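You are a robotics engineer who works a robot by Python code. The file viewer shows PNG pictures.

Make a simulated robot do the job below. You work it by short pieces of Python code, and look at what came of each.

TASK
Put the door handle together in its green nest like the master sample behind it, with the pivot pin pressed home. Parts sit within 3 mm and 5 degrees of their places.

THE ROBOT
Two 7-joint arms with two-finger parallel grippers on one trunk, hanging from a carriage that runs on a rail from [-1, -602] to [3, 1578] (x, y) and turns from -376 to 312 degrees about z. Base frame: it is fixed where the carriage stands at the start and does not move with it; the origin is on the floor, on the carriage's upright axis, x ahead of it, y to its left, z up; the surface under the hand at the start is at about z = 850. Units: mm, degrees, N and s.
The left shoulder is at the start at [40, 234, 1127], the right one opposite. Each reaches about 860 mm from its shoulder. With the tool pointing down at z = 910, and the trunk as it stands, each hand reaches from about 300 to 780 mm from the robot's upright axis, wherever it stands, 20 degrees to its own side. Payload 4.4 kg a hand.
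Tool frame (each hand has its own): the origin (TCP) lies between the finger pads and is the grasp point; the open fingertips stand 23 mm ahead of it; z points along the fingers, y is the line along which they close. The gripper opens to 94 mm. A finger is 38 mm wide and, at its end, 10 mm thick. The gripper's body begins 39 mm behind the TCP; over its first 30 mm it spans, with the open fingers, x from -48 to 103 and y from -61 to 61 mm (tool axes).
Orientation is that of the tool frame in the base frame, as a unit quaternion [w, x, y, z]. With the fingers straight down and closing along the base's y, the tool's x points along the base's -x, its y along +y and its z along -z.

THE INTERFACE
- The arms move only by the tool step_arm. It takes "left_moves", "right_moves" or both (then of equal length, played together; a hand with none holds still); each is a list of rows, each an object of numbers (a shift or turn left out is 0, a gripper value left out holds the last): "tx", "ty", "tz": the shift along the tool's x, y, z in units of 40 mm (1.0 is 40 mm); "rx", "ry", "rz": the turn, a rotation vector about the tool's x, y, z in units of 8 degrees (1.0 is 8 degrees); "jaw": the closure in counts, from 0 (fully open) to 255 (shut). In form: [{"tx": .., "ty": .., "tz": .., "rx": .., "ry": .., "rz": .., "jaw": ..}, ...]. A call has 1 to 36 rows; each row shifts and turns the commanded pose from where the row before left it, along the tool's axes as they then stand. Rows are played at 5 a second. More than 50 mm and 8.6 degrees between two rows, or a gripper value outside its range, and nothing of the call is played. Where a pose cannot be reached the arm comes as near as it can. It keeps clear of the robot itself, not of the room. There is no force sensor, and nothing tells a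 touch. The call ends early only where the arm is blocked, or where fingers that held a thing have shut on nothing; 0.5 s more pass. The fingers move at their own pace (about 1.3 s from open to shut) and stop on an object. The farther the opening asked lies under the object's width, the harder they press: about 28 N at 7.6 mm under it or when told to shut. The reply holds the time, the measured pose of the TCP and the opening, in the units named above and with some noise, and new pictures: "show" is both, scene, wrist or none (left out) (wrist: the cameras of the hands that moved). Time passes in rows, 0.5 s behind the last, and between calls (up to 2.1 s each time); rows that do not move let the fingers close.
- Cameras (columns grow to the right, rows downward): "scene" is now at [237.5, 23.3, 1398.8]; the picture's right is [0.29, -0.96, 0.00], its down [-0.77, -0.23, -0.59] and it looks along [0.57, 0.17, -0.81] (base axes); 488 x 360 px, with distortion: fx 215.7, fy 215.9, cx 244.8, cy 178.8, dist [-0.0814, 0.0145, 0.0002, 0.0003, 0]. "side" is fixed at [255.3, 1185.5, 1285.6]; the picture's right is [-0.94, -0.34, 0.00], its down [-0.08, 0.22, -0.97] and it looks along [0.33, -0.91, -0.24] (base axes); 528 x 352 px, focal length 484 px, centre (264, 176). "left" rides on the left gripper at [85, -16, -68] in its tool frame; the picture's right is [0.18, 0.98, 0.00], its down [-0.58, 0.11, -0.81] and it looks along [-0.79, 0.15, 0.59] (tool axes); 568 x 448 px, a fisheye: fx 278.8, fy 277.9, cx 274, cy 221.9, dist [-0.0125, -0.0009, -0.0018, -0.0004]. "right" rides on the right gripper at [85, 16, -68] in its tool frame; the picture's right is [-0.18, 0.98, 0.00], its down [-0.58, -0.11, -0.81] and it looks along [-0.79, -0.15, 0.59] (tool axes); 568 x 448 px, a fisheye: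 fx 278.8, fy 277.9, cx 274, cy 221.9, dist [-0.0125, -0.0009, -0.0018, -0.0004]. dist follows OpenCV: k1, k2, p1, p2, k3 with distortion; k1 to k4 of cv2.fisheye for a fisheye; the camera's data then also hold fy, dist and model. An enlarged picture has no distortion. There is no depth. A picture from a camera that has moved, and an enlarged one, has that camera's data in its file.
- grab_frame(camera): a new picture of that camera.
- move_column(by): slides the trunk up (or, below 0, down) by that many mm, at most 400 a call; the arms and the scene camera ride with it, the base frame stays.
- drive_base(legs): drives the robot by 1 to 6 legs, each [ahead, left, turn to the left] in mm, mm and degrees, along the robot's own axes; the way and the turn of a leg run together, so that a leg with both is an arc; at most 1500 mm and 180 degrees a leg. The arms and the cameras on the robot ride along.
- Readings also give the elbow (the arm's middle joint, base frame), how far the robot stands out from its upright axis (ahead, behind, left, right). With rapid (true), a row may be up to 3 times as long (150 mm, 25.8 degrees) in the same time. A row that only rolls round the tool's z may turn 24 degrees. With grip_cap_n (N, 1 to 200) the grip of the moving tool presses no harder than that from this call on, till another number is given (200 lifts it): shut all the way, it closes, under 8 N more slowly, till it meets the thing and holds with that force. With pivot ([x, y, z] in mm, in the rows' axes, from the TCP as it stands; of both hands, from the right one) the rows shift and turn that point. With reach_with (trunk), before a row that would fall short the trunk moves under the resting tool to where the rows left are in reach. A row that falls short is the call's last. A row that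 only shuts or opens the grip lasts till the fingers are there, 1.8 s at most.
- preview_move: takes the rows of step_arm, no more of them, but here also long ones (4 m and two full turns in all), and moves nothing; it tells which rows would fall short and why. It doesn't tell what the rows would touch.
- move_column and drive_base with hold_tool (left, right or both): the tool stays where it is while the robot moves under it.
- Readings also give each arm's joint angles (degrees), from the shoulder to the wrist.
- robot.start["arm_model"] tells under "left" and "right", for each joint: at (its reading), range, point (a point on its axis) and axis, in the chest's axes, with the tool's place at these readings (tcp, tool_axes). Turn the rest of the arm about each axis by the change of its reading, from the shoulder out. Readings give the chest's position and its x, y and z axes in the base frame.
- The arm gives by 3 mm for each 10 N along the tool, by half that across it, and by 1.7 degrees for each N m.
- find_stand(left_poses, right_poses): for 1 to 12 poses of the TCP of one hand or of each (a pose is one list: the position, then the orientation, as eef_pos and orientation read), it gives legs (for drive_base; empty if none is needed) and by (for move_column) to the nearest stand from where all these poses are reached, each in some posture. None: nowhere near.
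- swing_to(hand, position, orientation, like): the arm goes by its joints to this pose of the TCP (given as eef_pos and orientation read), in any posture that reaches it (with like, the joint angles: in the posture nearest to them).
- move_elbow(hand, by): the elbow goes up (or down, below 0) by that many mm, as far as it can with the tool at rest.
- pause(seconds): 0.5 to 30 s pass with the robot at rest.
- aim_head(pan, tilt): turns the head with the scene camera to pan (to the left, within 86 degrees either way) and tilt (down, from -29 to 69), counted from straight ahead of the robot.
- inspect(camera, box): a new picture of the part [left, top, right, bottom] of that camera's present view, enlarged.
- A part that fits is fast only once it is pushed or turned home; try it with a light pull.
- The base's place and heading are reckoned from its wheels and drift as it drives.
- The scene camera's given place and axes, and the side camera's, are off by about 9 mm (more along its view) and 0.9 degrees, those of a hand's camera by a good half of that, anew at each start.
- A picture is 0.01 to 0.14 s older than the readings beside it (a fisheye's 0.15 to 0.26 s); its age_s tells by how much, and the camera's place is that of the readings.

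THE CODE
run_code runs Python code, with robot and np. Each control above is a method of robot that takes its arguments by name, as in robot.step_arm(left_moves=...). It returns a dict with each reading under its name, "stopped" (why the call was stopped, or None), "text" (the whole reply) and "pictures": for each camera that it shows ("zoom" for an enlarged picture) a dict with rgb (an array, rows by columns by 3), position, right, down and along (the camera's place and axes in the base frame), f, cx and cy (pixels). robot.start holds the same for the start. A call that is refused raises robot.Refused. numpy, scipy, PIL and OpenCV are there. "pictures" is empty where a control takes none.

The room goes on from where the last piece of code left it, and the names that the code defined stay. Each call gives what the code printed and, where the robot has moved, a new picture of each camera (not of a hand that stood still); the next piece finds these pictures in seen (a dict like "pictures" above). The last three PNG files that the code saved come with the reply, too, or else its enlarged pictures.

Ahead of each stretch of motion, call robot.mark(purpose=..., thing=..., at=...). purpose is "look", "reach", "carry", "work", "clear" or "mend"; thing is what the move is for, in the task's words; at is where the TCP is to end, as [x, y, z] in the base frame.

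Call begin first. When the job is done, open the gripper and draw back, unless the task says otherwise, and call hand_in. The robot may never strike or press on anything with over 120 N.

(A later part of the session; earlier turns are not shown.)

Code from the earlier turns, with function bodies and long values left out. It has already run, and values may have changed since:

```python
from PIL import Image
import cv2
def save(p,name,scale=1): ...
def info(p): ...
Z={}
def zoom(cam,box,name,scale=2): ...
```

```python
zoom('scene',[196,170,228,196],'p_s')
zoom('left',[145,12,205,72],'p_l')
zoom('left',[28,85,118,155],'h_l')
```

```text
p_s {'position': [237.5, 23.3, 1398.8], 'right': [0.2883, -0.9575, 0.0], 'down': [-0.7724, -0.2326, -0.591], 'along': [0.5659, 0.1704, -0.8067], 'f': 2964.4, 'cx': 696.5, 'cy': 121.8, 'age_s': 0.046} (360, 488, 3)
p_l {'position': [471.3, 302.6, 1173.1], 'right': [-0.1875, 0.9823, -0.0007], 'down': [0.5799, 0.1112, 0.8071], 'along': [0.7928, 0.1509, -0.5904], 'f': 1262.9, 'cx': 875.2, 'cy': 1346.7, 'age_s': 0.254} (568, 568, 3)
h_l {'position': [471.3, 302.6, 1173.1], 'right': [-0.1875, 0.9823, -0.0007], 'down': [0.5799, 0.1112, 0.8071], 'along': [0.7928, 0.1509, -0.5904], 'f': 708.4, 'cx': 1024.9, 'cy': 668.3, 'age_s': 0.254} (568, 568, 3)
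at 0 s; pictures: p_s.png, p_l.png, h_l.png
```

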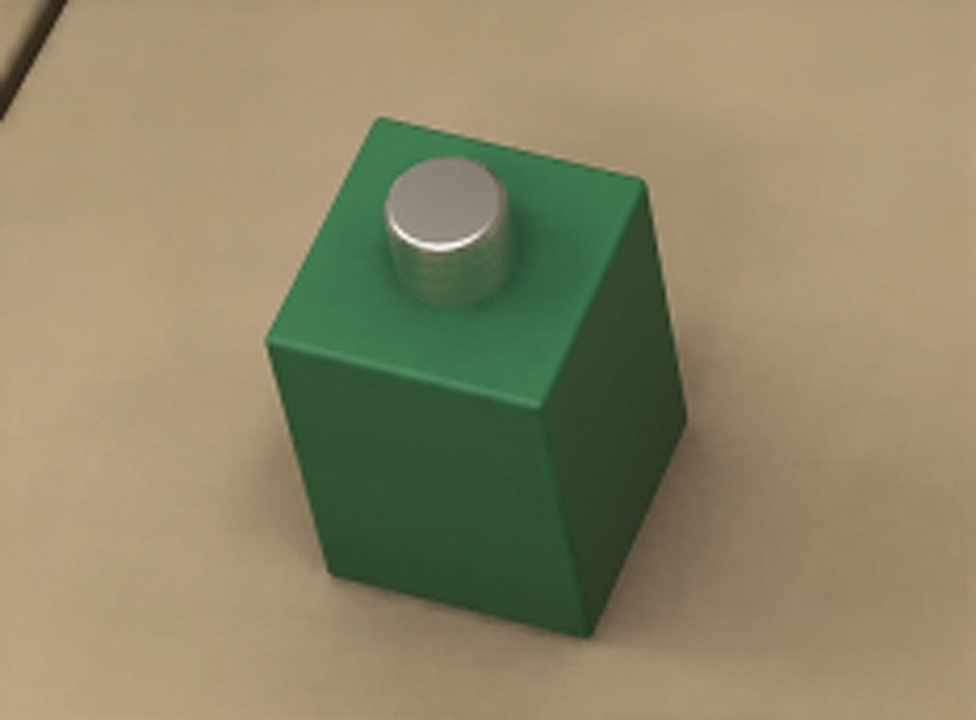

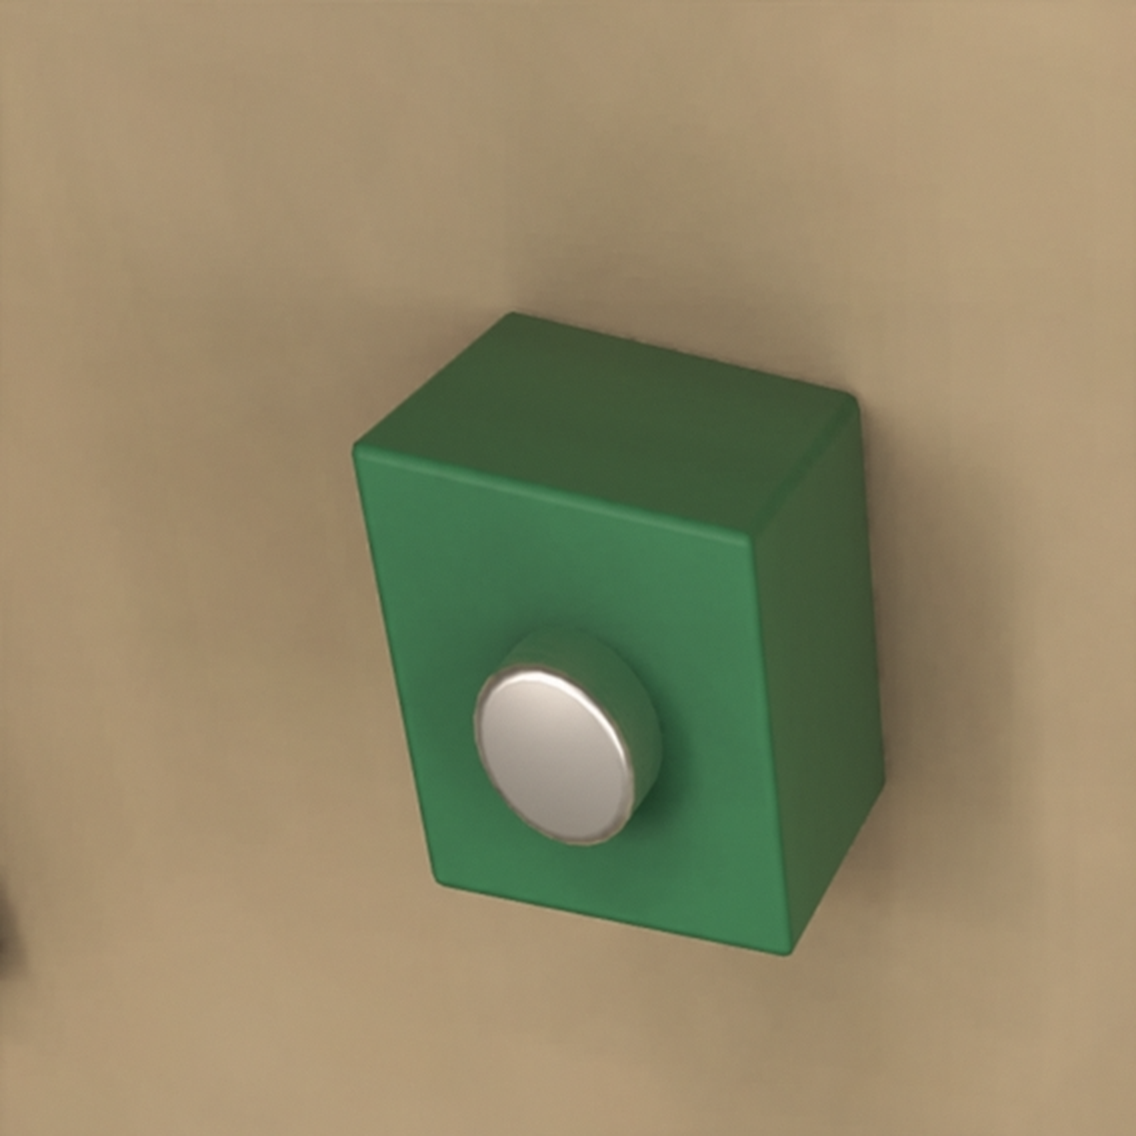

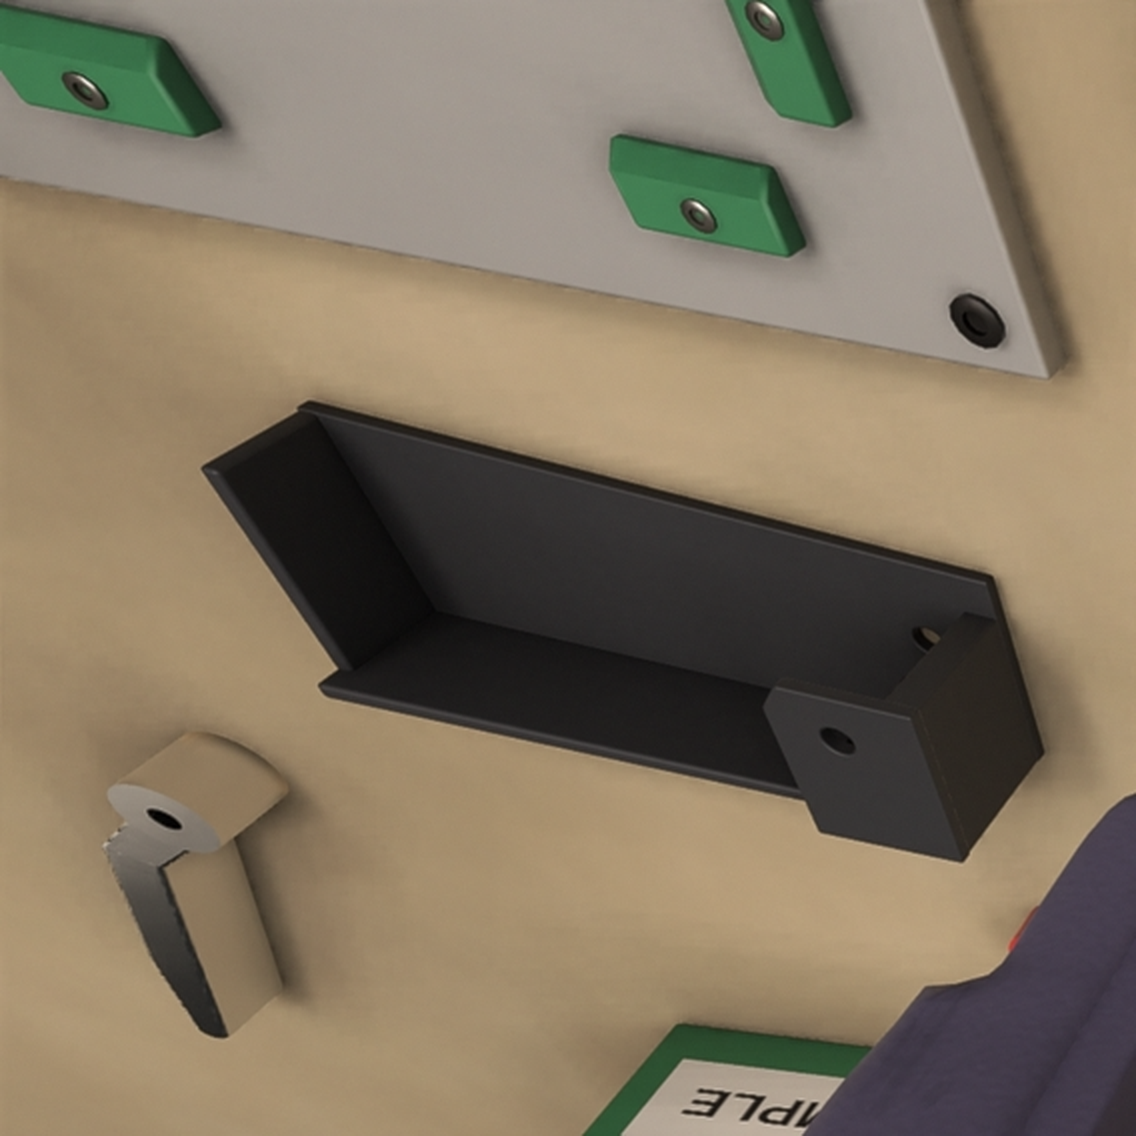

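```python
from scipy.spatial.transform import Rotation as Rot
from scipy.optimize import least_squares
np.set_printoptions(precision=2,suppress=True,linewidth=160)
CAM={}
for n in Z:
    CAM[n]={'s':'scene','side':'side','r':'right','l':'left'}[n.split('_')[-1]]
OBS={
'n_s':dict(bFL=(201,91),bFR=(862,247),bNL=(98,371),bNR=(807,553),sFL=(337,146),sFR=(702,233),sL=(203,225),sR=(784,367),sNL=(267,358),sNR=(652,455)),
'n_r':dict(bNR=(93,546),bNL=(756,361),bFR=(52,873),bFL=(520,774),sNR=(225,569),sNL=(573,475),sR=(114,728),sL=(585,616),sFR=(165,823),sFL=(433,764),Hh=(345,1034)),
'all_l':dict(bNR=(86,376),bNL=(682,532),bFR=(353,716),bFL=(777,800),sNR=(257,471),sNL=(570,549),sR=(268,585),sL=(693,680),sFR=(425,708),sFL=(667,757)),
'n_side':dict(bFR=(469,82),bNR=(841,125),bNL=(638,391),sFR=(468,114),sR=(638,95),sNR=(748,147),sFL=(338,251),sL=(449,311),sNL=(635,289),pin=(280,301),pFL=(167,375),pFR=(225,317),pNL=(338,398),pNR=(392,336)),
'h_r':dict(bFR=(79,245),bFL=(1104,30),sFR=(326,135),sFL=(914,10),Hh=(720,601),HrFL=(722,715),HrFR=(587,725),HrNL=(837,544),HfNL=(749,405),HfNR=(141,459),He=(187,521),Rh=(487,853)),
'h_l':dict(sFR=(85,90),sFL=(699,215),sL=(765,19),bFL=(977,321),Hh=(837,740),HrFL=(963,861),HrFR=(820,831),HrNL=(912,716),HfNL=(990,582),HfNR=(299,409),He=(210,470),Ch=(164,818)),
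'h_s':dict(Hh=(217,237),HrFL=(183,116),HrFR=(326,156),HrNL=(116,249),HfNL=(91,429),HfNR=(725,625),He=(742,532),Rh=(308,36),sFL=(78,691)),
'h_side':dict(Hh=(634,324),HrFL=(496,330),HrFR=(555,294),HrNL=(641,352),HfNL=(677,540),HfNR=(909,376),He=(905,267),Rh=(285,417),Ch=(649,162),pin=(942,541),sFL=(996,492)),
'r_s':dict(Rh=(461,439)),
'l_s':dict(Ch=(335,424),Ck1=(451,359),Ck2=(505,394)),
'l_r':dict(Ch=(666,433),Ck1=(543,566),Ck2=(462,549)),
'p_s':dict(pin=(446,203),pFL=(378,118),pFR=(645,180),pNL=(267,340),pNR=(541,406)),
'p_l':dict(pin=(553,755),pFL=(790,954),pFR=(436,882),pNL=(751,540),pNR=(354,450)),
}
OBS['l_r']['Ct']=(311,975);OBS['h_l']['Ct']=(216,1032);OBS['h_side']['Ct']=(441,91)
CAMS=['scene','side','right','left']
ERR={c:np.zeros(6) for c in CAMS}
def campose(n,err=None):
    p=Z[n];e=(ERR if err is None else err)[CAM[n]]
    R=np.array([p['right'],p['down'],p['along']],float).T
    U,_,Vt=np.linalg.svd(R);R=U@Vt
    t=np.array(p['position'],float)+R@e[:3]
    return R@Rot.from_rotvec(np.radians(e[3:])).as_matrix(),t
def proj(n,X,err=None):
    R,t=campose(n,err);p=Z[n];x=(np.array(X)-t)@R
    return 2*np.stack([p['f']*x[...,0]/x[...,2]+p['cx'],p['f']*x[...,1]/x[...,2]+p['cy']],-1)
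def ray(n,uv,err=None):
    R,t=campose(n,err);p=Z[n]
    d=R@np.array([(uv[0]/2-p['cx'])/p['f'],(uv[1]/2-p['cy'])/p['f'],1]);return t,d/np.linalg.norm(d)
def onz(n,uv,z):
    t,d=ray(n,uv);return t+d*(z-t[2])/d[2]
def tri(l):
    A=np.zeros((3,3));b=np.zeros(3)
    for n,uv in l:
        t,d=ray(n,uv);M=(np.eye(3)-np.outer(d,d));A+=M;b+=M@t
    return np.linalg.solve(A,b)
def bundle(OBS,level=[]):
    names=sorted({k for o in OBS.values() for k in o})
    X0=np.array([tri([(n,o[k]) for n,o in OBS.items() if k in o]) for k in names])
    def f(x):
        err={c:x[6*i:6*i+6] for i,c in enumerate(CAMS)};X=dict(zip(names,x[24:].reshape(-1,3)));r=[]
        for n,o in OBS.items():
            R,t=campose(n,err);p=Z[n]
            for k,uv in o.items():
                d=np.array([(uv[0]/2-p['cx'])/p['f'],(uv[1]/2-p['cy'])/p['f'],1]);d/=np.linalg.norm(d)
                v=(X[k]-t)@R
                r+=list(np.cross(v,d)/0.25)
        for c in CAMS:
            s=np.array([4,4,7,.5,.5,.5])*(1 if c in('scene','side') else .55)
            r+=list(err[c]/s)
        for g in level:
            zz=np.array([X[k][2] for k in g]);r+=list((zz-zz.mean())/0.05)
        return np.array(r)
    s=least_squares(f,np.r_[np.concatenate([ERR[c] for c in CAMS]),X0.ravel()])
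    for i,c in enumerate(CAMS): ERR[c]=s.x[6*i:6*i+6]
    C=np.linalg.inv(s.jac.T@s.jac);sd=np.sqrt(np.diag(C))
    print('cost',s.cost,len(s.fun));print(ERR);print(sd[:27])
    return dict(zip(names,s.x[24:].reshape(-1,3)))
LEV=[['bFL','bFR','bNL','bNR'],['sFL','sFR','sL','sR','sNL','sNR'],['Hh','HrFL','HrFR','HrNL'],['HfNL','HfNR'],['pFL','pFR','pNL','pNR']]
P=bundle(OBS,LEV)
for k,v in P.items():print(k,v)
```

```text
cost 42.12691097722058 371
{'scene': array([-0.77, -1.27, -7.46,  0.43,  0.23,  0.58]), 'side': array([ 5.51, -1.77, 18.48,  0.23,  0.49,  0.04]), 'right': array([-2.87,  1.45,  3.71,  0.08,  0.03,  0.13]), 'left': array([ 5.27, -0.61,  4.5 ,  0.18,  0.2 ,  0.39])}
[2.1  1.87 2.6  0.14 0.17 0.12 2.84 2.12 5.19 0.06 0.14 0.1  1.86 1.6  2.39 0.12 0.15 0.12 1.66 1.47 2.18 0.12 0.13 0.1  2.81 2.03 2.47]
Ch [743.54 -81.73 876.43]
Ck1 [757.07 -94.84 878.28]
Ck2 [ 756.64 -102.81  874.44]
Ct [ 817.94 -124.96  875.54]
He [650.22  -2.09 883.68]
HfNL [661.72 114.15 857.5 ]
HfNR [649.84  -3.78 857.49]
Hh [677.41  96.88 898.19]
HrFL [704.15 109.6  898.17]
HrFR [701.48  82.8  898.18]
HrNL [669.62 113.23 898.16]
Rh [759.81  96.41 867.24]
bFL [606.42 135.95 865.55]
bFR [605.92 -24.47 865.57]
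bNL [525.3  136.42 865.55]
bNR [524.65 -24.19 865.55]
pFL [581.68 239.6  899.04]
pFR [581.67 208.76 899.03]
pNL [550.86 239.76 899.04]
pNR [550.87 208.8  899.05]
pin [566.31 224.16 908.93]
sFL [595.63  99.42 871.5 ]
sFR [595.34  12.31 871.5 ]
sL [565.76 123.56 871.5 ]
sNL [535.77  99.82 871.5 ]
sNR [535.54  12.59 871.5 ]
sR [565.3  -11.68 871.5 ]
at 0 s; pictures: none, as the robot has not moved
```

```python
del OBS['l_s']['Ck1'],OBS['l_s']['Ck2'],OBS['l_r']['Ck1'],OBS['l_r']['Ck2']
P=bundle(OBS,LEV)
print('stand bottom',tri([('p_s',(330,574)),('p_l',(857,397)),('n_side',(336,641))]),tri([('p_s',(590,638)),('p_l',(512,312)),('n_side',(390,574))]))
print('housing bottom NL',tri([('h_s',(91,440)),('h_r',(741,399)),('h_l',(993,576)),('h_side',(677,553))]))
print('housing bottom FL',tri([('h_l',(1044,752)),('h_side',(496,522))]))
print('plate NL top',tri([('n_s',(53,397)),('n_r',(824,289)),('all_l',(700,502)),('n_side',(670,423))]))
print('plate NR top',tri([('n_s',(837,599)),('n_r',(66,511)),('all_l',(19,318)),('n_side',(889,127))]))
print('plate FL top',tri([('n_s',(178,61)),('n_r',(527,798)),('h_l',(1050,378))]))
print('plate FR top',tri([('n_s',(902,231)),('h_r',(25,305)),('n_side',(445,74))]))
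print('backwall top R',tri([('h_s',(817,336)),('h_r',(131,734)),('h_l',(325,696)),('h_side',(739,217))]))
def ortho(n,z,x0,x1,y0,y1,s=8,grid=5,gain=1.0,frame=None):
    # picture: up=+x, left=+y
    xs=x1-(np.arange(int((x1-x0)*s))+.5)/s;ys=y1-(np.arange(int((y1-y0)*s))+.5)/s
    G=np.stack([*np.meshgrid(xs,ys,indexing='ij'),np.full((len(xs),len(ys)),float(z))],-1)
    if frame is not None: G=G@frame[0].T+frame[1]
    uv=(proj(n,G)/2-.5).astype(np.float32)
    im=cv2.remap(np.array(Z[n]['rgb']).astype(np.uint8),uv[...,0],uv[...,1],cv2.INTER_CUBIC)
    im=(255*np.clip(im/255.,0,1)**(1/gain)).astype(np.uint8);ov=im.copy()
    if grid:
        for x in np.arange(np.ceil(x0/grid)*grid,x1,grid):
            r=int((x1-x)*s);cv2.line(ov,(0,r),(im.shape[1],r),(0,255,255),1)
        for y in np.arange(np.ceil(y0/grid)*grid,y1,grid):
            c=int((y1-y)*s);cv2.line(ov,(c,0),(c,im.shape[0]),(0,255,255),1)
        im=cv2.addWeighted(ov,.25,im,.75,0)
        for x in np.arange(np.ceil(x0/grid/2)*grid*2,x1,grid*2): cv2.putText(im,'%g'%x,(2,int((x1-x)*s)+4),0,.4,(255,255,0),1)
        for y in np.arange(np.ceil(y0/grid/2)*grid*2,y1,grid*2): cv2.putText(im,'%g'%y,(int((y1-y)*s)-10,12),0,.4,(255,255,0),1)
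    return im
def sv(im,name): Image.fromarray(im).save(name)
for k in ['Hh','Ch','Rh','pin','HfNL','HfNR','Ct']:print(k,P[k])
def Rz(a): return Rot.from_euler('z',a,degrees=True).as_matrix()
d=P['HfNL']-P['HfNR'];aH=np.degrees(np.arctan2(d[1],d[0]))-90;print(aH)
FH=(Rz(aH),np.array([P['Hh'][0],P['Hh'][1],0]))
sv(np.vstack([ortho(n,P['HfNL'][2],-25,35,-110,25,gain=2,frame=FH) for n in['h_s','h_r']]),'o1.png')
sv(np.hstack([ortho(n,P['Hh'][2],-25,35,-25,25,s=10,gain=2,frame=FH) for n in['h_s','h_r']]),'o2.png')
```

```text
cost 42.12520828917159 359
{'scene': array([-0.76, -1.27, -7.46,  0.43,  0.23,  0.58]), 'side': array([ 5.51, -1.77, 18.47,  0.23,  0.49,  0.04]), 'right': array([-2.87,  1.46,  3.71,  0.08,  0.03,  0.13]), 'left': array([ 5.27, -0.61,  4.5 ,  0.18,  0.2 ,  0.39])}
[2.11 1.87 2.6  0.14 0.17 0.12 2.84 2.12 5.19 0.06 0.14 0.1  1.86 1.6  2.39 0.12 0.15 0.12 1.66 1.47 2.18 0.12 0.13 0.1  2.81 2.03 2.48]
stand bottom [550.82 239.62 854.53] [550.73 208.86 854.5 ]
housing bottom NL [661.68 113.93 854.72]
housing bottom FL [704.69 109.41 854.61]
plate NL top [517.09 144.67 863.47]
plate NR top [516.57 -32.4  863.37]
plate FL top [614.93 144.61 863.67]
plate FR top [613.99 -32.71 864.08]
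backwall top R [691.99  -7.46 889.69]
Hh [677.41  96.88 898.19]
Ch [743.54 -81.73 876.43]
Rh [759.81  96.41 867.23]
pin [566.31 224.16 908.93]
HfNL [661.72 114.15 857.49]
HfNR [649.84  -3.78 857.49]
Ct [ 817.94 -124.97  875.53]
-5.751679125038322
at 0 s; pictures: o1.png, o2.png
```

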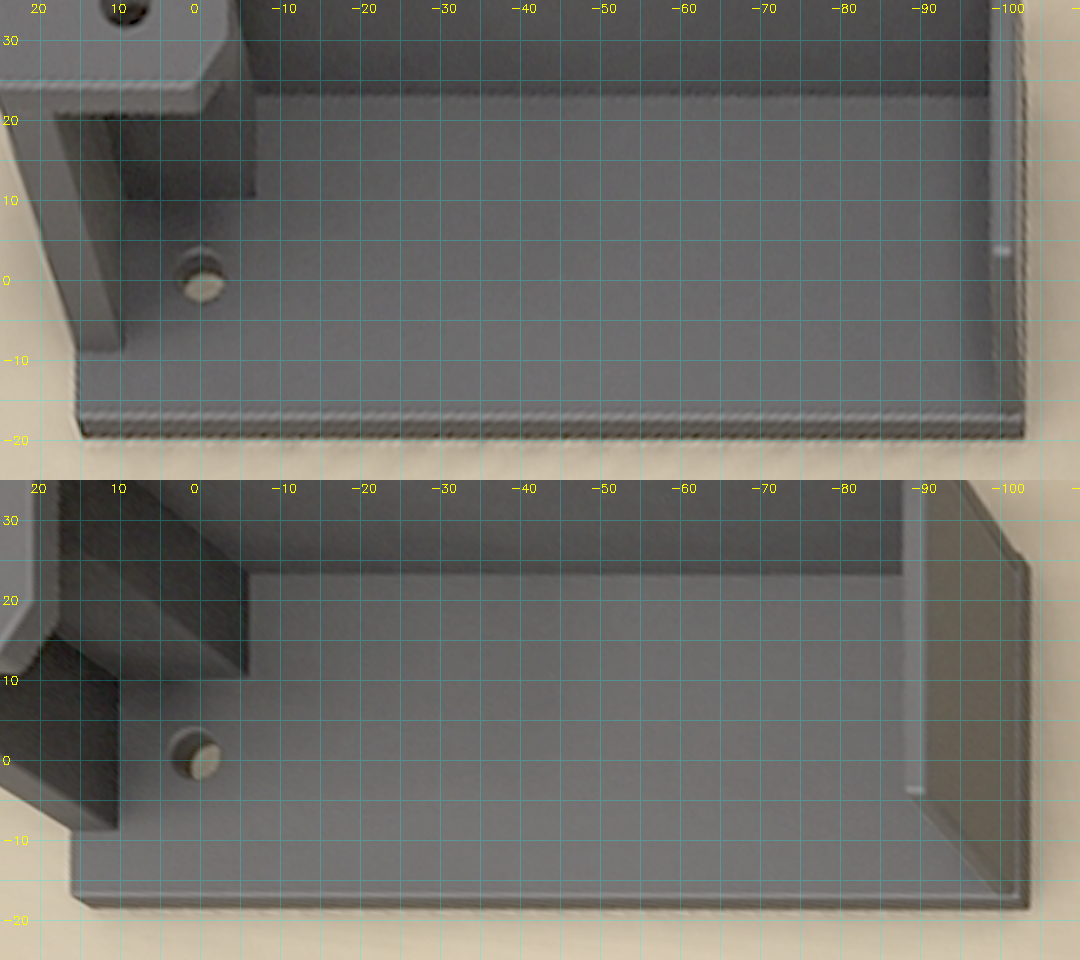

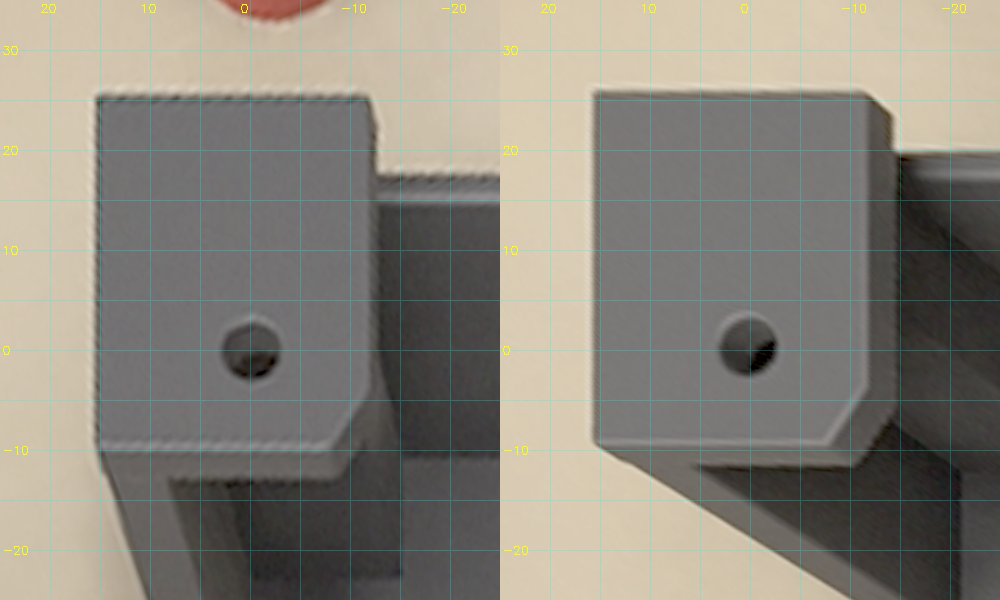

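```python
def height_at(n,uv,xy):
    t,d=ray(n,uv);s=np.dot(np.array(xy)[:2]-t[:2],d[:2])/np.dot(d[:2],d[:2]);return t+s*d
def Hw(x,y,z=0,F=None):
    F=FH if F is None else F
    return F[0]@np.array([x,y,z])+F[1]
print('roof top/under',height_at('h_s',(241,291),Hw(-9.5,-8)),height_at('h_s',(240,304),Hw(-9.5,-8)))
print(height_at('h_side',(691,316),Hw(-9.5,-8)),height_at('h_side',(691,335),Hw(-9.5,-8)))
print(height_at('h_r',(587,726),Hw(25.8,-12)),height_at('h_r',(578,716),Hw(25.8,-12)))
FC=(Rz(0),np.array([*P['Ch'][:2],0]));FR=(Rz(0),np.array([*P['Rh'][:2],0]))
sv(np.hstack([ortho('l_r',P['Ch'][2],-15,85,-55,15,s=9,frame=FC),ortho('r_s',P['Rh'][2],-15,85,-20,40,s=9,frame=FR)]),'o1.png')
# master
M={}
M['rFL']=tri([('ms_s',(186,85)),('ms_side',(177,253))]);M['rFR']=tri([('ms_s',(333,109)),('ms_side',(269,206))]);M['rNL']=tri([('ms_s',(144,198)),('ms_side',(391,273))])
M['fNL']=tri([('ms_s',(114,405)),('ms_side',(449,545))]);M['fNR']=tri([('ms_s',(759,523)),('ms_side',(808,340))])
M['pin']=tri([('ms_s',(244,134)),('ms_side',(383,175))])
M['e']=tri([('ms_s',(781,405)),('ms_side',(799,181))])
M['ck']=tri([('ms_s',(317,334)),('ms_side',(543,339))]);M['ckb']=tri([('ms_s',(307,427)),('ms_side',(548,469))])
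M['ct']=tri([('ms_s',(695,393)),('ms_side',(733,229))])
M['rk']=tri([('ms_s',(331,278)),('ms_side',(540,250))]);M['rt1']=tri([('ms_s',(448,299)),('ms_side',(612,218))]);M['rt2']=tri([('ms_s',(459,265)),('ms_side',(558,210))])
for k,v in M.items():print(k,v)
d=M['fNL']-M['fNR'];aM=np.degrees(np.arctan2(d[1],d[0]))-90;print(aM)
FM=(Rz(aM),np.array([*M['pin'][:2],0]))
for k,v in M.items():print(k,FM[0].T@(v-FM[1])-[0,0,M['fNL'][2]])
sv(np.vstack([ortho('ms_s',M['fNL'][2]+h,-22,18,-110,25,gain=1.5,frame=FM) for h in[0,21.8,34.4]]),'o2.png')
cN=np.mean([P[k] for k in['sFL','sFR','sL','sR','sNL','sNR']],0);print(cN)
aN=-0.2
FN=(Rz(aN),np.array([*cN[:2],0]))
sv(np.vstack([ortho(n,863.5,-40,40,-80,80,s=7,frame=FN) for n in['n_s','n_r']]),'o3.png')
```

```text
roof top/under [667.13  90.04 897.56] [667.14  89.99 894.11]
[667.28  89.92 899.06] [667.29  89.92 894.8 ]
[701.42  82.83 898.67] [701.49  82.77 894.83]
rFL [874.43 113.86 957.3 ]
rFR [874.42  86.66 957.56]
rNL [839.22 114.08 957.64]
fNL [831.28 114.39 917.61]
fNR [831.07  -4.09 917.38]
pin [848.3   98.95 967.73]
e [831.04  -2.43 943.68]
ck [833.47  79.57 939.38]
ckb [833.57  78.85 918.84]
ct [835.5   12.31 939.32]
rk [833.61  78.63 952.35]
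rt1 [832.67  57.72 952.45]
rt2 [841.93  57.42 952.85]
-0.10345850311823312
rFL [26.1  14.96 39.69]
rFR [ 26.14 -12.24  39.95]
rNL [-9.11 15.11 40.03]
fNL [-17.05  15.42   0.  ]
fNR [ -17.05 -103.07   -0.22]
pin [ 0.    0.   50.12]
e [ -17.08 -101.41   26.08]
ck [-14.8  -19.4   21.77]
ckb [-14.7  -20.12   1.23]
ct [-12.65 -86.66  21.72]
rk [-14.65 -20.34  34.74]
rt1 [-15.56 -41.26  34.84]
rt2 [ -6.3  -41.54  35.24]
[565.55  56.   871.49]
at 0 s; pictures: o1.png, o2.png, o3.png
```

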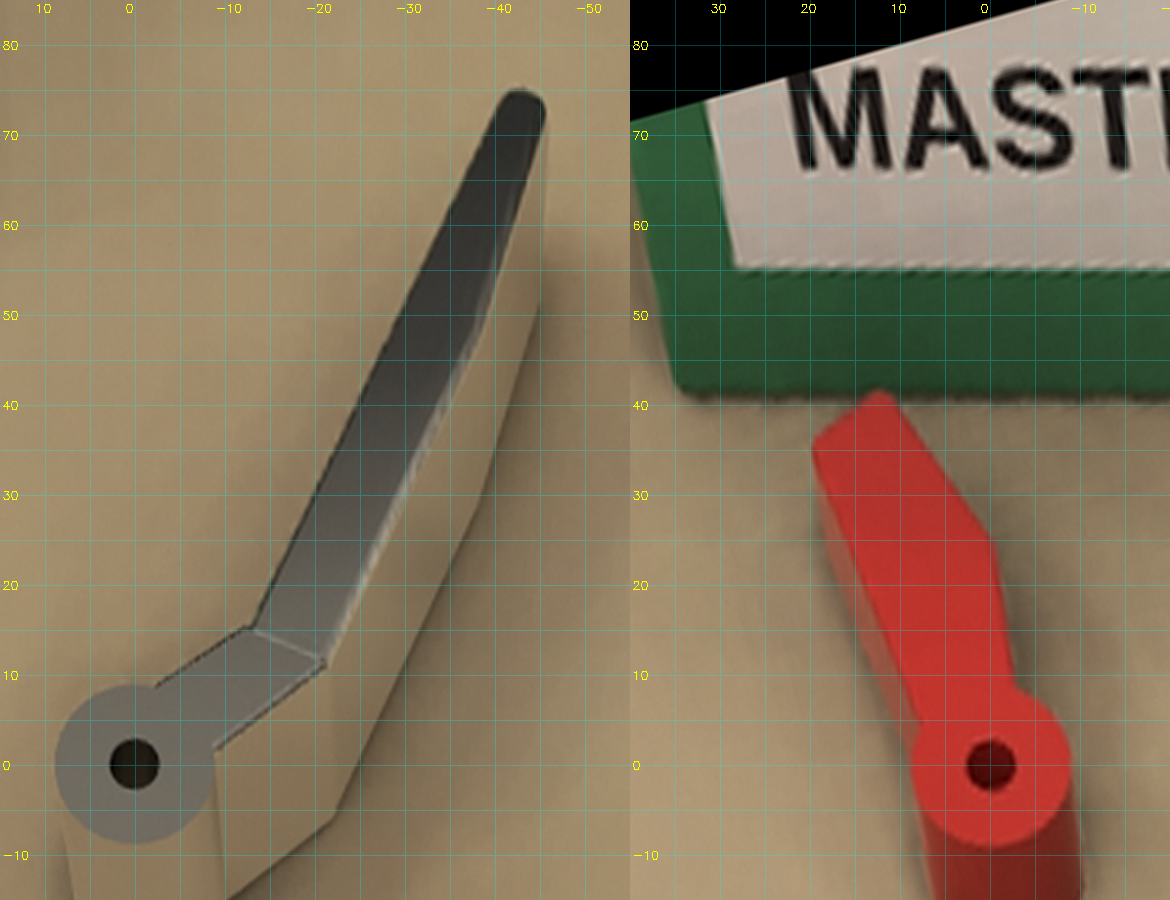

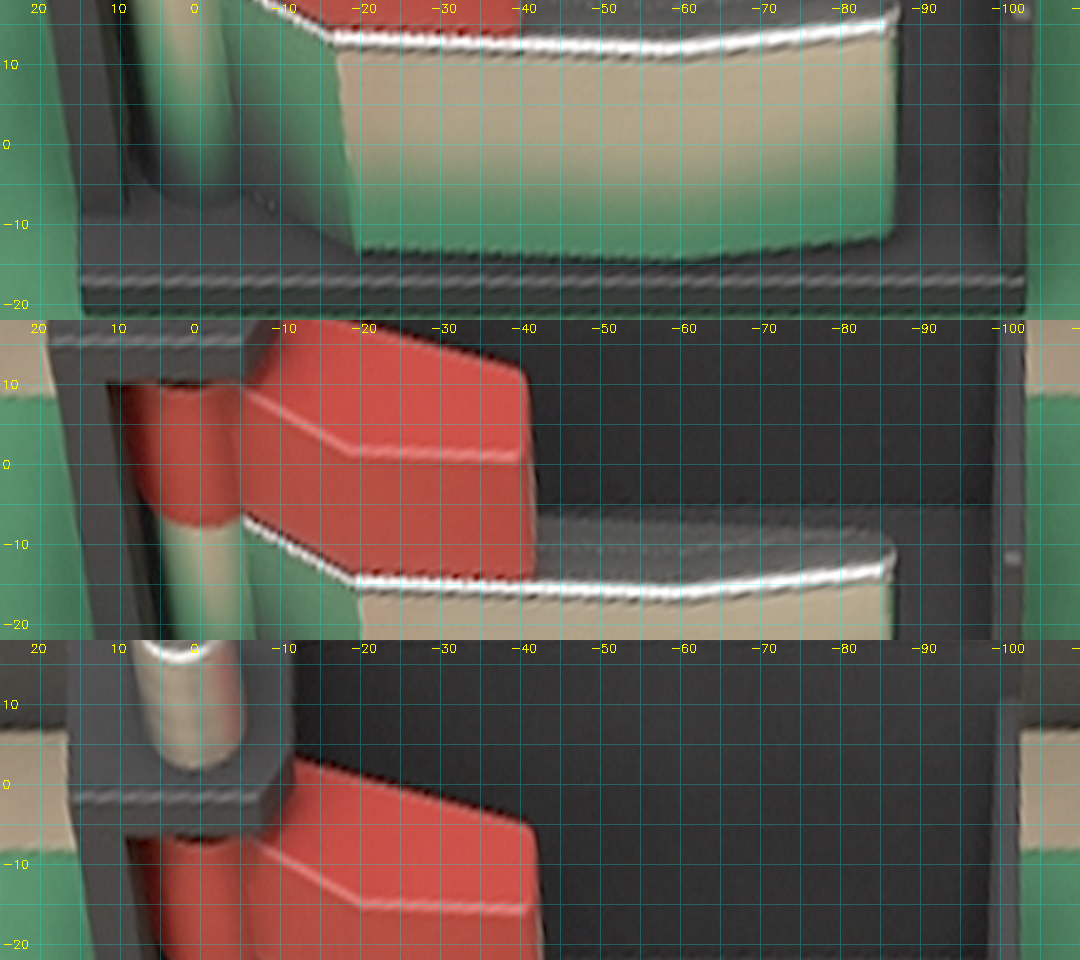

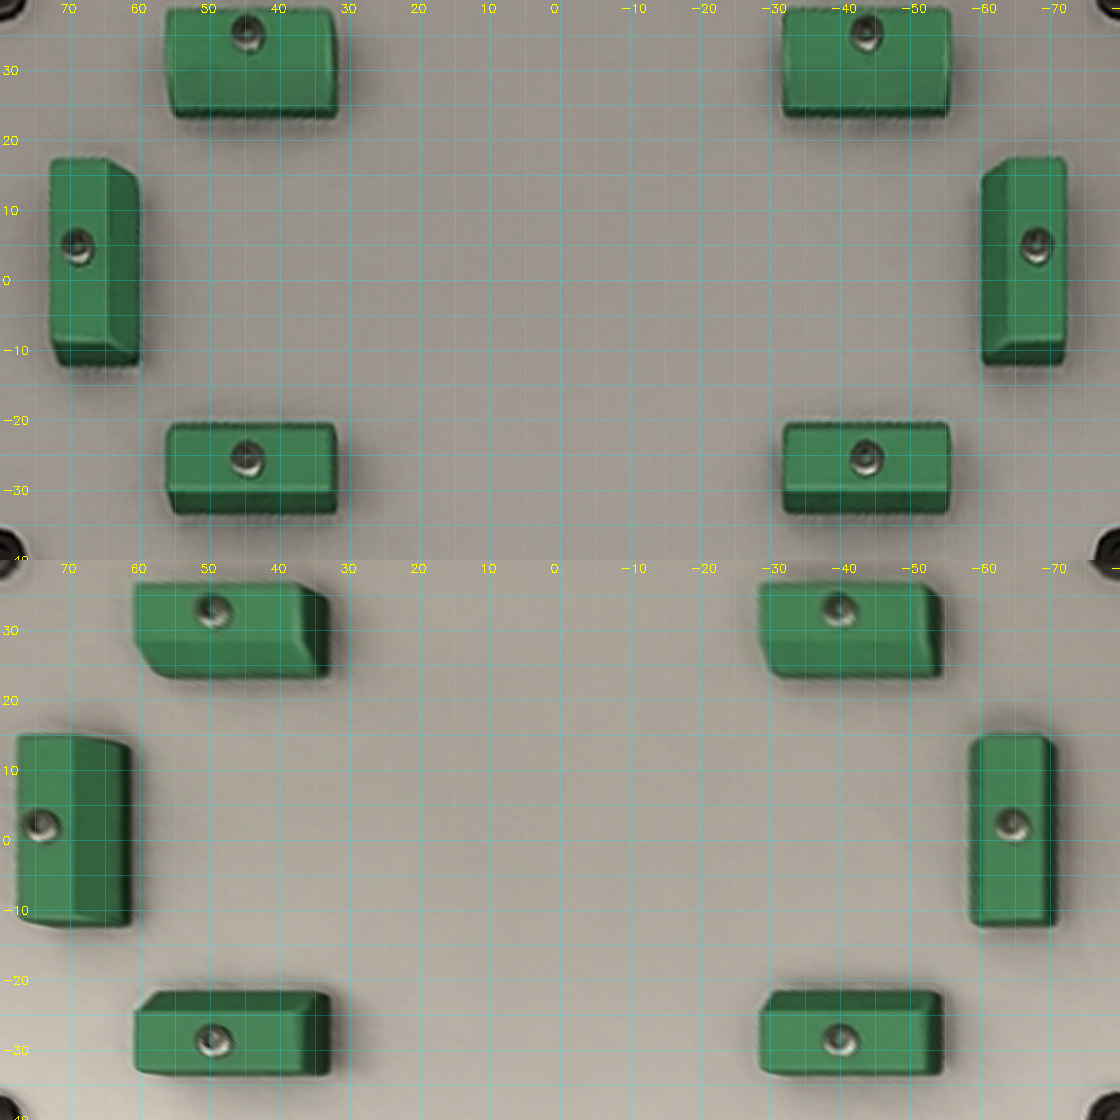

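```python
def zoom(cam,box,name,scale=2,sv_=True):
    p=robot.inspect(camera=cam,box=[int(b) for b in box])['pictures']['zoom'];Z[name]=p;CAM[name]=cam
    if sv_: save(p,name+'.png',scale)
    return p
zoom('side',[205,90,335,180],'g_side')
zoom('scene',[105,65,205,145],'gl_s')
zoom('scene',[320,90,430,180],'gr_s')
print('ped NL top',tri([('ms_side',(493,627)),('ms_s',(-10,466))]),'NR top',tri([('ms_side',(961,343)),('ms_s',(853,627))]),'FL',tri([('ms_side',(17,572)),('ms_s',(83,212))]))
print(onz('r_s',(267,161),854.6),onz('r_s',(975,302),854.6),onz('h_side',(293,286),854.6))
```

```text
ped NL top [814.23 133.5  912.69] NR top [813.56 -23.8  913.13] FL [891.84 133.62 912.8 ]
[814.57 133.6  854.6 ] [814.26  40.09 854.6 ] [813.48 -23.44 854.6 ]
at 0 s; pictures: g_side.png, gl_s.png, gr_s.png
```

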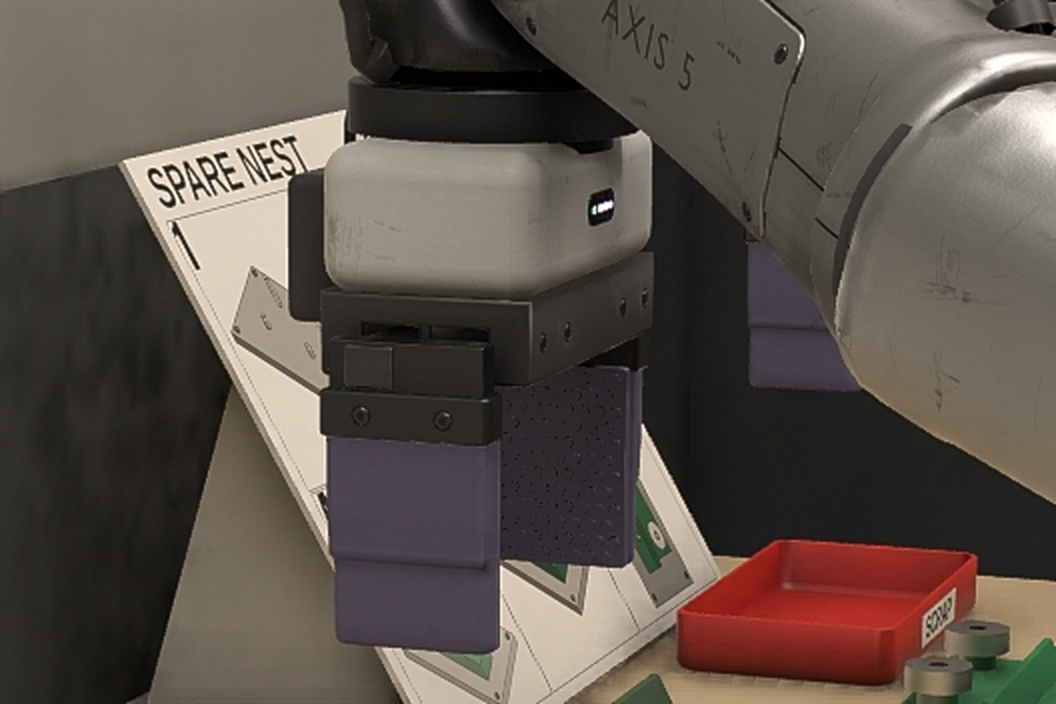

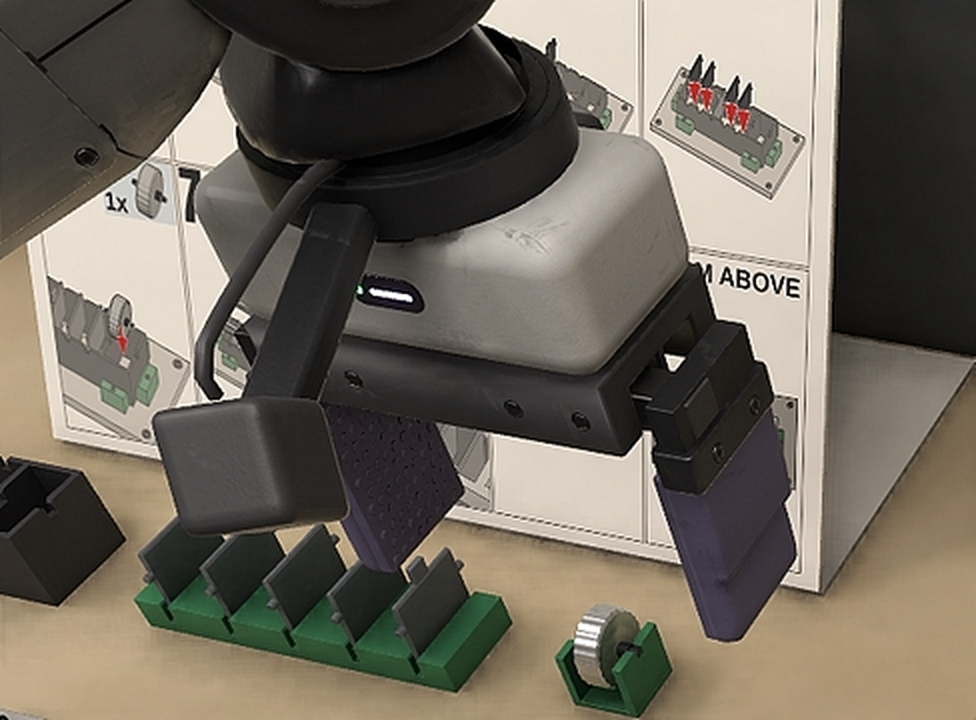

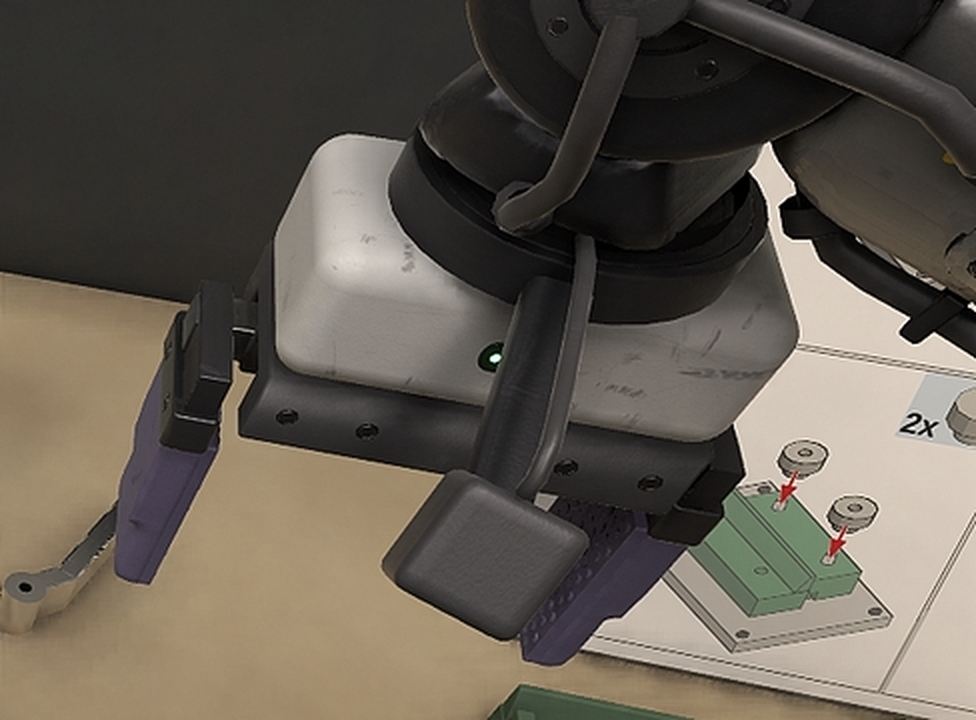

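```python
def Rtool(psi,tilt=0):
    # psi: direction of tool x in base; tilt>0 leans the gripper body toward tool +x (camera side)
    R=Rz(psi)@np.diag([1,-1,-1.])
    return R@Rot.from_euler('y',-tilt,degrees=True).as_matrix()
def quat(R):
    q=Rot.from_matrix(R).as_quat();return [float(q[3]),float(q[0]),float(q[1]),float(q[2])]
def q2R(q): return Rot.from_quat([q[1],q[2],q[3],q[0]]).as_matrix()
print(Rtool(180,6))
poses=[[698,55,885]+quat(Rtool(174.3)),[586,60,894]+quat(Rtool(180)),[774,-108,882]+quat(Rtool(155)),[550,60,894]+quat(Rtool(88)),[792,95,880]+quat(Rtool(182,6)),[792,95,960]+quat(Rtool(182,6)),[551,68,914]+quat(Rtool(76,6)),[566,224,924]+quat(Rtool(150)),[561,100,990]+quat(Rtool(150))]
print(robot.find_stand(right_poses=poses)['text'])
print(robot.find_stand(left_poses=poses)['text'])
RL=q2R(robot.start['left_orientation']);tL=np.array(robot.start['left_eef_pos'])
def drawbox(im,n,lo,hi,R,t,col):
    import itertools
    c=np.array(list(itertools.product(*zip(lo,hi))),float);uv=proj(n,c@R.T+t)
    for i in range(8):
        for j in range(i):
            if bin(i^j).count('1')==1: cv2.line(im,tuple(int(v) for v in uv[i]),tuple(int(v) for v in uv[j]),col,1,cv2.LINE_AA)
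def big(n,gain=1):
    im=cv2.resize(np.array(Z[n]['rgb']).astype(np.uint8),None,fx=2,fy=2,interpolation=cv2.INTER_CUBIC)
    return (255*(im/255.)**(1/gain)).astype(np.uint8)
for n,o in(('g_side','o1.png'),('gl_s','o2.png')):
    im=big(n)
    drawbox(im,n,[-19,47,-39],[19,57,23],RL,tL,(0,255,0));drawbox(im,n,[-19,-57,-39],[19,-47,23],RL,tL,(0,255,0))
    drawbox(im,n,[-24,-48,-60],[24,48,-39],RL,tL,(255,255,0));drawbox(im,n,[-48,-12,-75],[-24,12,-45],RL,tL,(255,0,0))
    sv(im,o)
```

```text
[[-0.99  0.    0.1 ]
 [ 0.    1.   -0.  ]
 [-0.1   0.   -0.99]]
legs: [[0.1, 73.1, 0.0], [0.0, 0.0, 60.0]]
by: 0.0
legs: [[0.0, 0.0, -60.0]]
by: 0.0
at 0 s; pictures: scene, side, o1.png, o2.png
```

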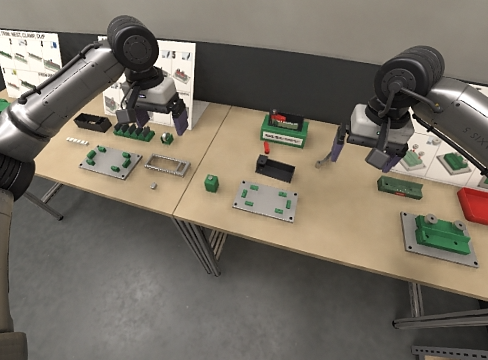

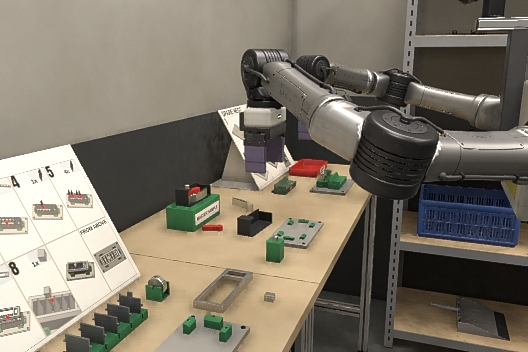

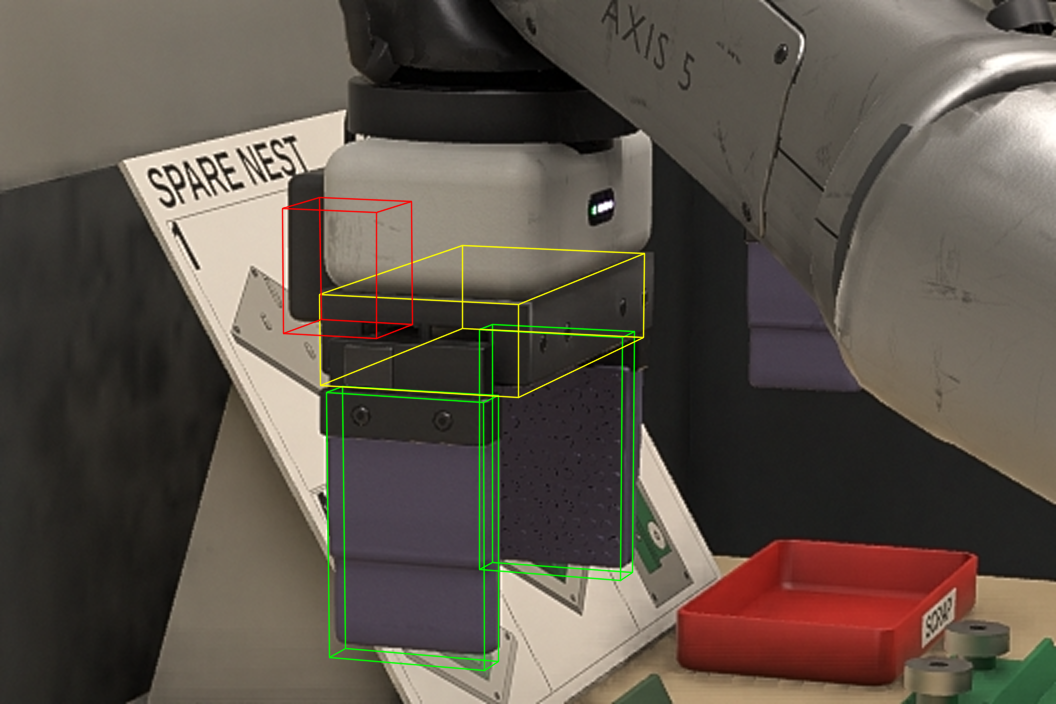

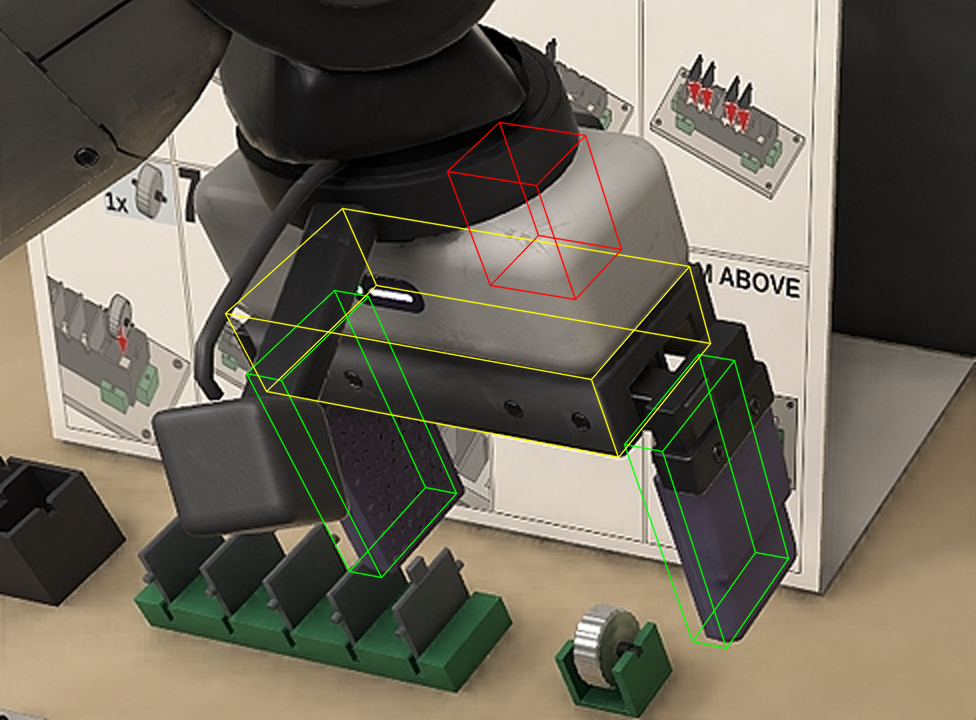

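```python
AM=robot.start['arm_model']['right']
def fk(q):
    R=np.eye(3);t=np.zeros(3);pts=[]
    for i in range(7):
        p=np.array(AM['point'][i]);a=np.array(AM['axis'][i]);a/=np.linalg.norm(a)
        pts.append(R@p+t)
        Ri=Rot.from_rotvec(a*np.radians(q[i]-AM['at'][i])).as_matrix()
        t=t+R@(p-Ri@p);R=R@Ri
    return R@np.array(AM['tool_axes']).T,R@np.array(AM['tcp'])+t,pts
lo,hi=np.array(AM['range']).T
for th in(40,45):
    q=np.array(AM['at']);print(th)
    for ps in [[580.7,-123,1094.9]+quat(Rtool(180))]+poses:
        Rt=Rz(-th)@q2R(ps[3:]);tt=Rz(-th)@(np.array(ps[:3])-[0,0,1126.5]);q0=q.copy()
        def f(q):
            R,t,pts=fk(q);return np.r_[t-tt,300*Rot.from_matrix(Rt.T@R).as_rotvec(),.01*(q-q0),.02*(pts[3][2]-20)]
        s=least_squares(f,q,bounds=(lo,hi));q=s.x
        print(ps[:3],q,round(np.linalg.norm(s.fun[:6]),2),Rz(th)@fk(q)[2][3]+[0,0,1126.5])
```

```text
40
[580.7, -123, 1094.9] [ 105.6    86.36  -83.49  116.96  -78.68  109.09 -107.44] 0.0 [ 459.89 -405.38 1144.63]
[698, 55, 885] [  96.56   54.7  -113.36   84.01  -84.12   72.54 -106.67] 0.0 [ 550.71 -221.22 1141.59]
[586, 60, 894] [  98.6    59.38 -112.95  108.13  -90.64   73.88  -92.04] 0.0 [ 543.67 -251.32 1146.71]
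[774, -108, 882] [ 101.17   66.72 -121.53   73.13  -79.15   71.1  -111.63] 0.0 [ 527.69 -298.51 1143.87]
[550, 60, 894] [  98.99   59.76 -113.43  114.75  -92.46   73.9     6.41] 0.0 [ 542.92 -253.89 1147.57]
[792, 95, 880] [  95.64   40.02 -121.08   55.42  -74.87   66.49 -129.48] 0.01 [ 555.91 -127.09 1140.34]
[792, 95, 960] [  96.21   43.47 -104.33   57.76  -85.53   80.21 -128.12] 0.0 [ 556.29 -146.85 1150.46]
[551, 68, 914] [  97.45   56.88 -108.22  111.76  -88.74   83.08   17.97] 0.01 [ 547.76 -234.63 1146.59]
[566, 224, 924] [  94.85   35.91 -103.91   89.89  -85.98   78.96  -56.88] 0.0 [ 552.3   -97.15 1146.17]
[561, 100, 990] [ 95.66  55.86 -93.18 109.36 -86.51  90.36 -56.58] 0.0 [ 549.32 -226.79 1148.06]
45
[580.7, -123, 1094.9] [  95.85   94.19  -72.19  119.59  -78.19  110.62 -107.52] 0.0 [ 460.54 -402.18 1136.25]
[698, 55, 885] [  97.27   63.07 -113.35   88.71  -86.18   73.23 -104.9 ] 0.0 [ 558.94 -226.34 1138.91]
[586, 60, 894] [ 101.01   67.07 -115.57  112.12  -91.84   74.11  -90.65] 0.0 [ 551.25 -252.43 1146.09]
[774, -108, 882] [ 106.31   75.09 -125.83   77.29  -81.16   71.47 -110.56] 0.0 [ 530.92 -303.12 1142.87]
[550, 60, 894] [ 101.89   67.23 -116.79  118.63  -93.58   73.94    7.82] 0.0 [ 550.68 -253.87 1147.9 ]
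[792, 95, 880] [  96.87   49.33 -120.16   62.5   -78.91   66.7  -125.97] 0.01 [ 569.48 -138.78 1142.58]
[792, 95, 960] [  97.11   52.57 -104.19   64.61  -87.33   80.68 -125.25] 0.0 [ 568.55 -157.47 1150.05]
[551, 68, 914] [  99.23   64.42 -110.22  115.81  -89.54   83.22   19.51] 0.0 [ 556.45 -234.84 1146.02]
[566, 224, 924] [  95.44   43.44 -104.45   95.01  -86.94   79.    -54.23] 0.0 [ 567.16  -97.38 1146.48]
[561, 100, 990] [ 97.06  63.41 -94.55 113.53 -86.41  90.35 -55.  ] 0.0 [ 558.35 -226.99 1148.06]
at 0 s; pictures: none, as the robot has not moved
```

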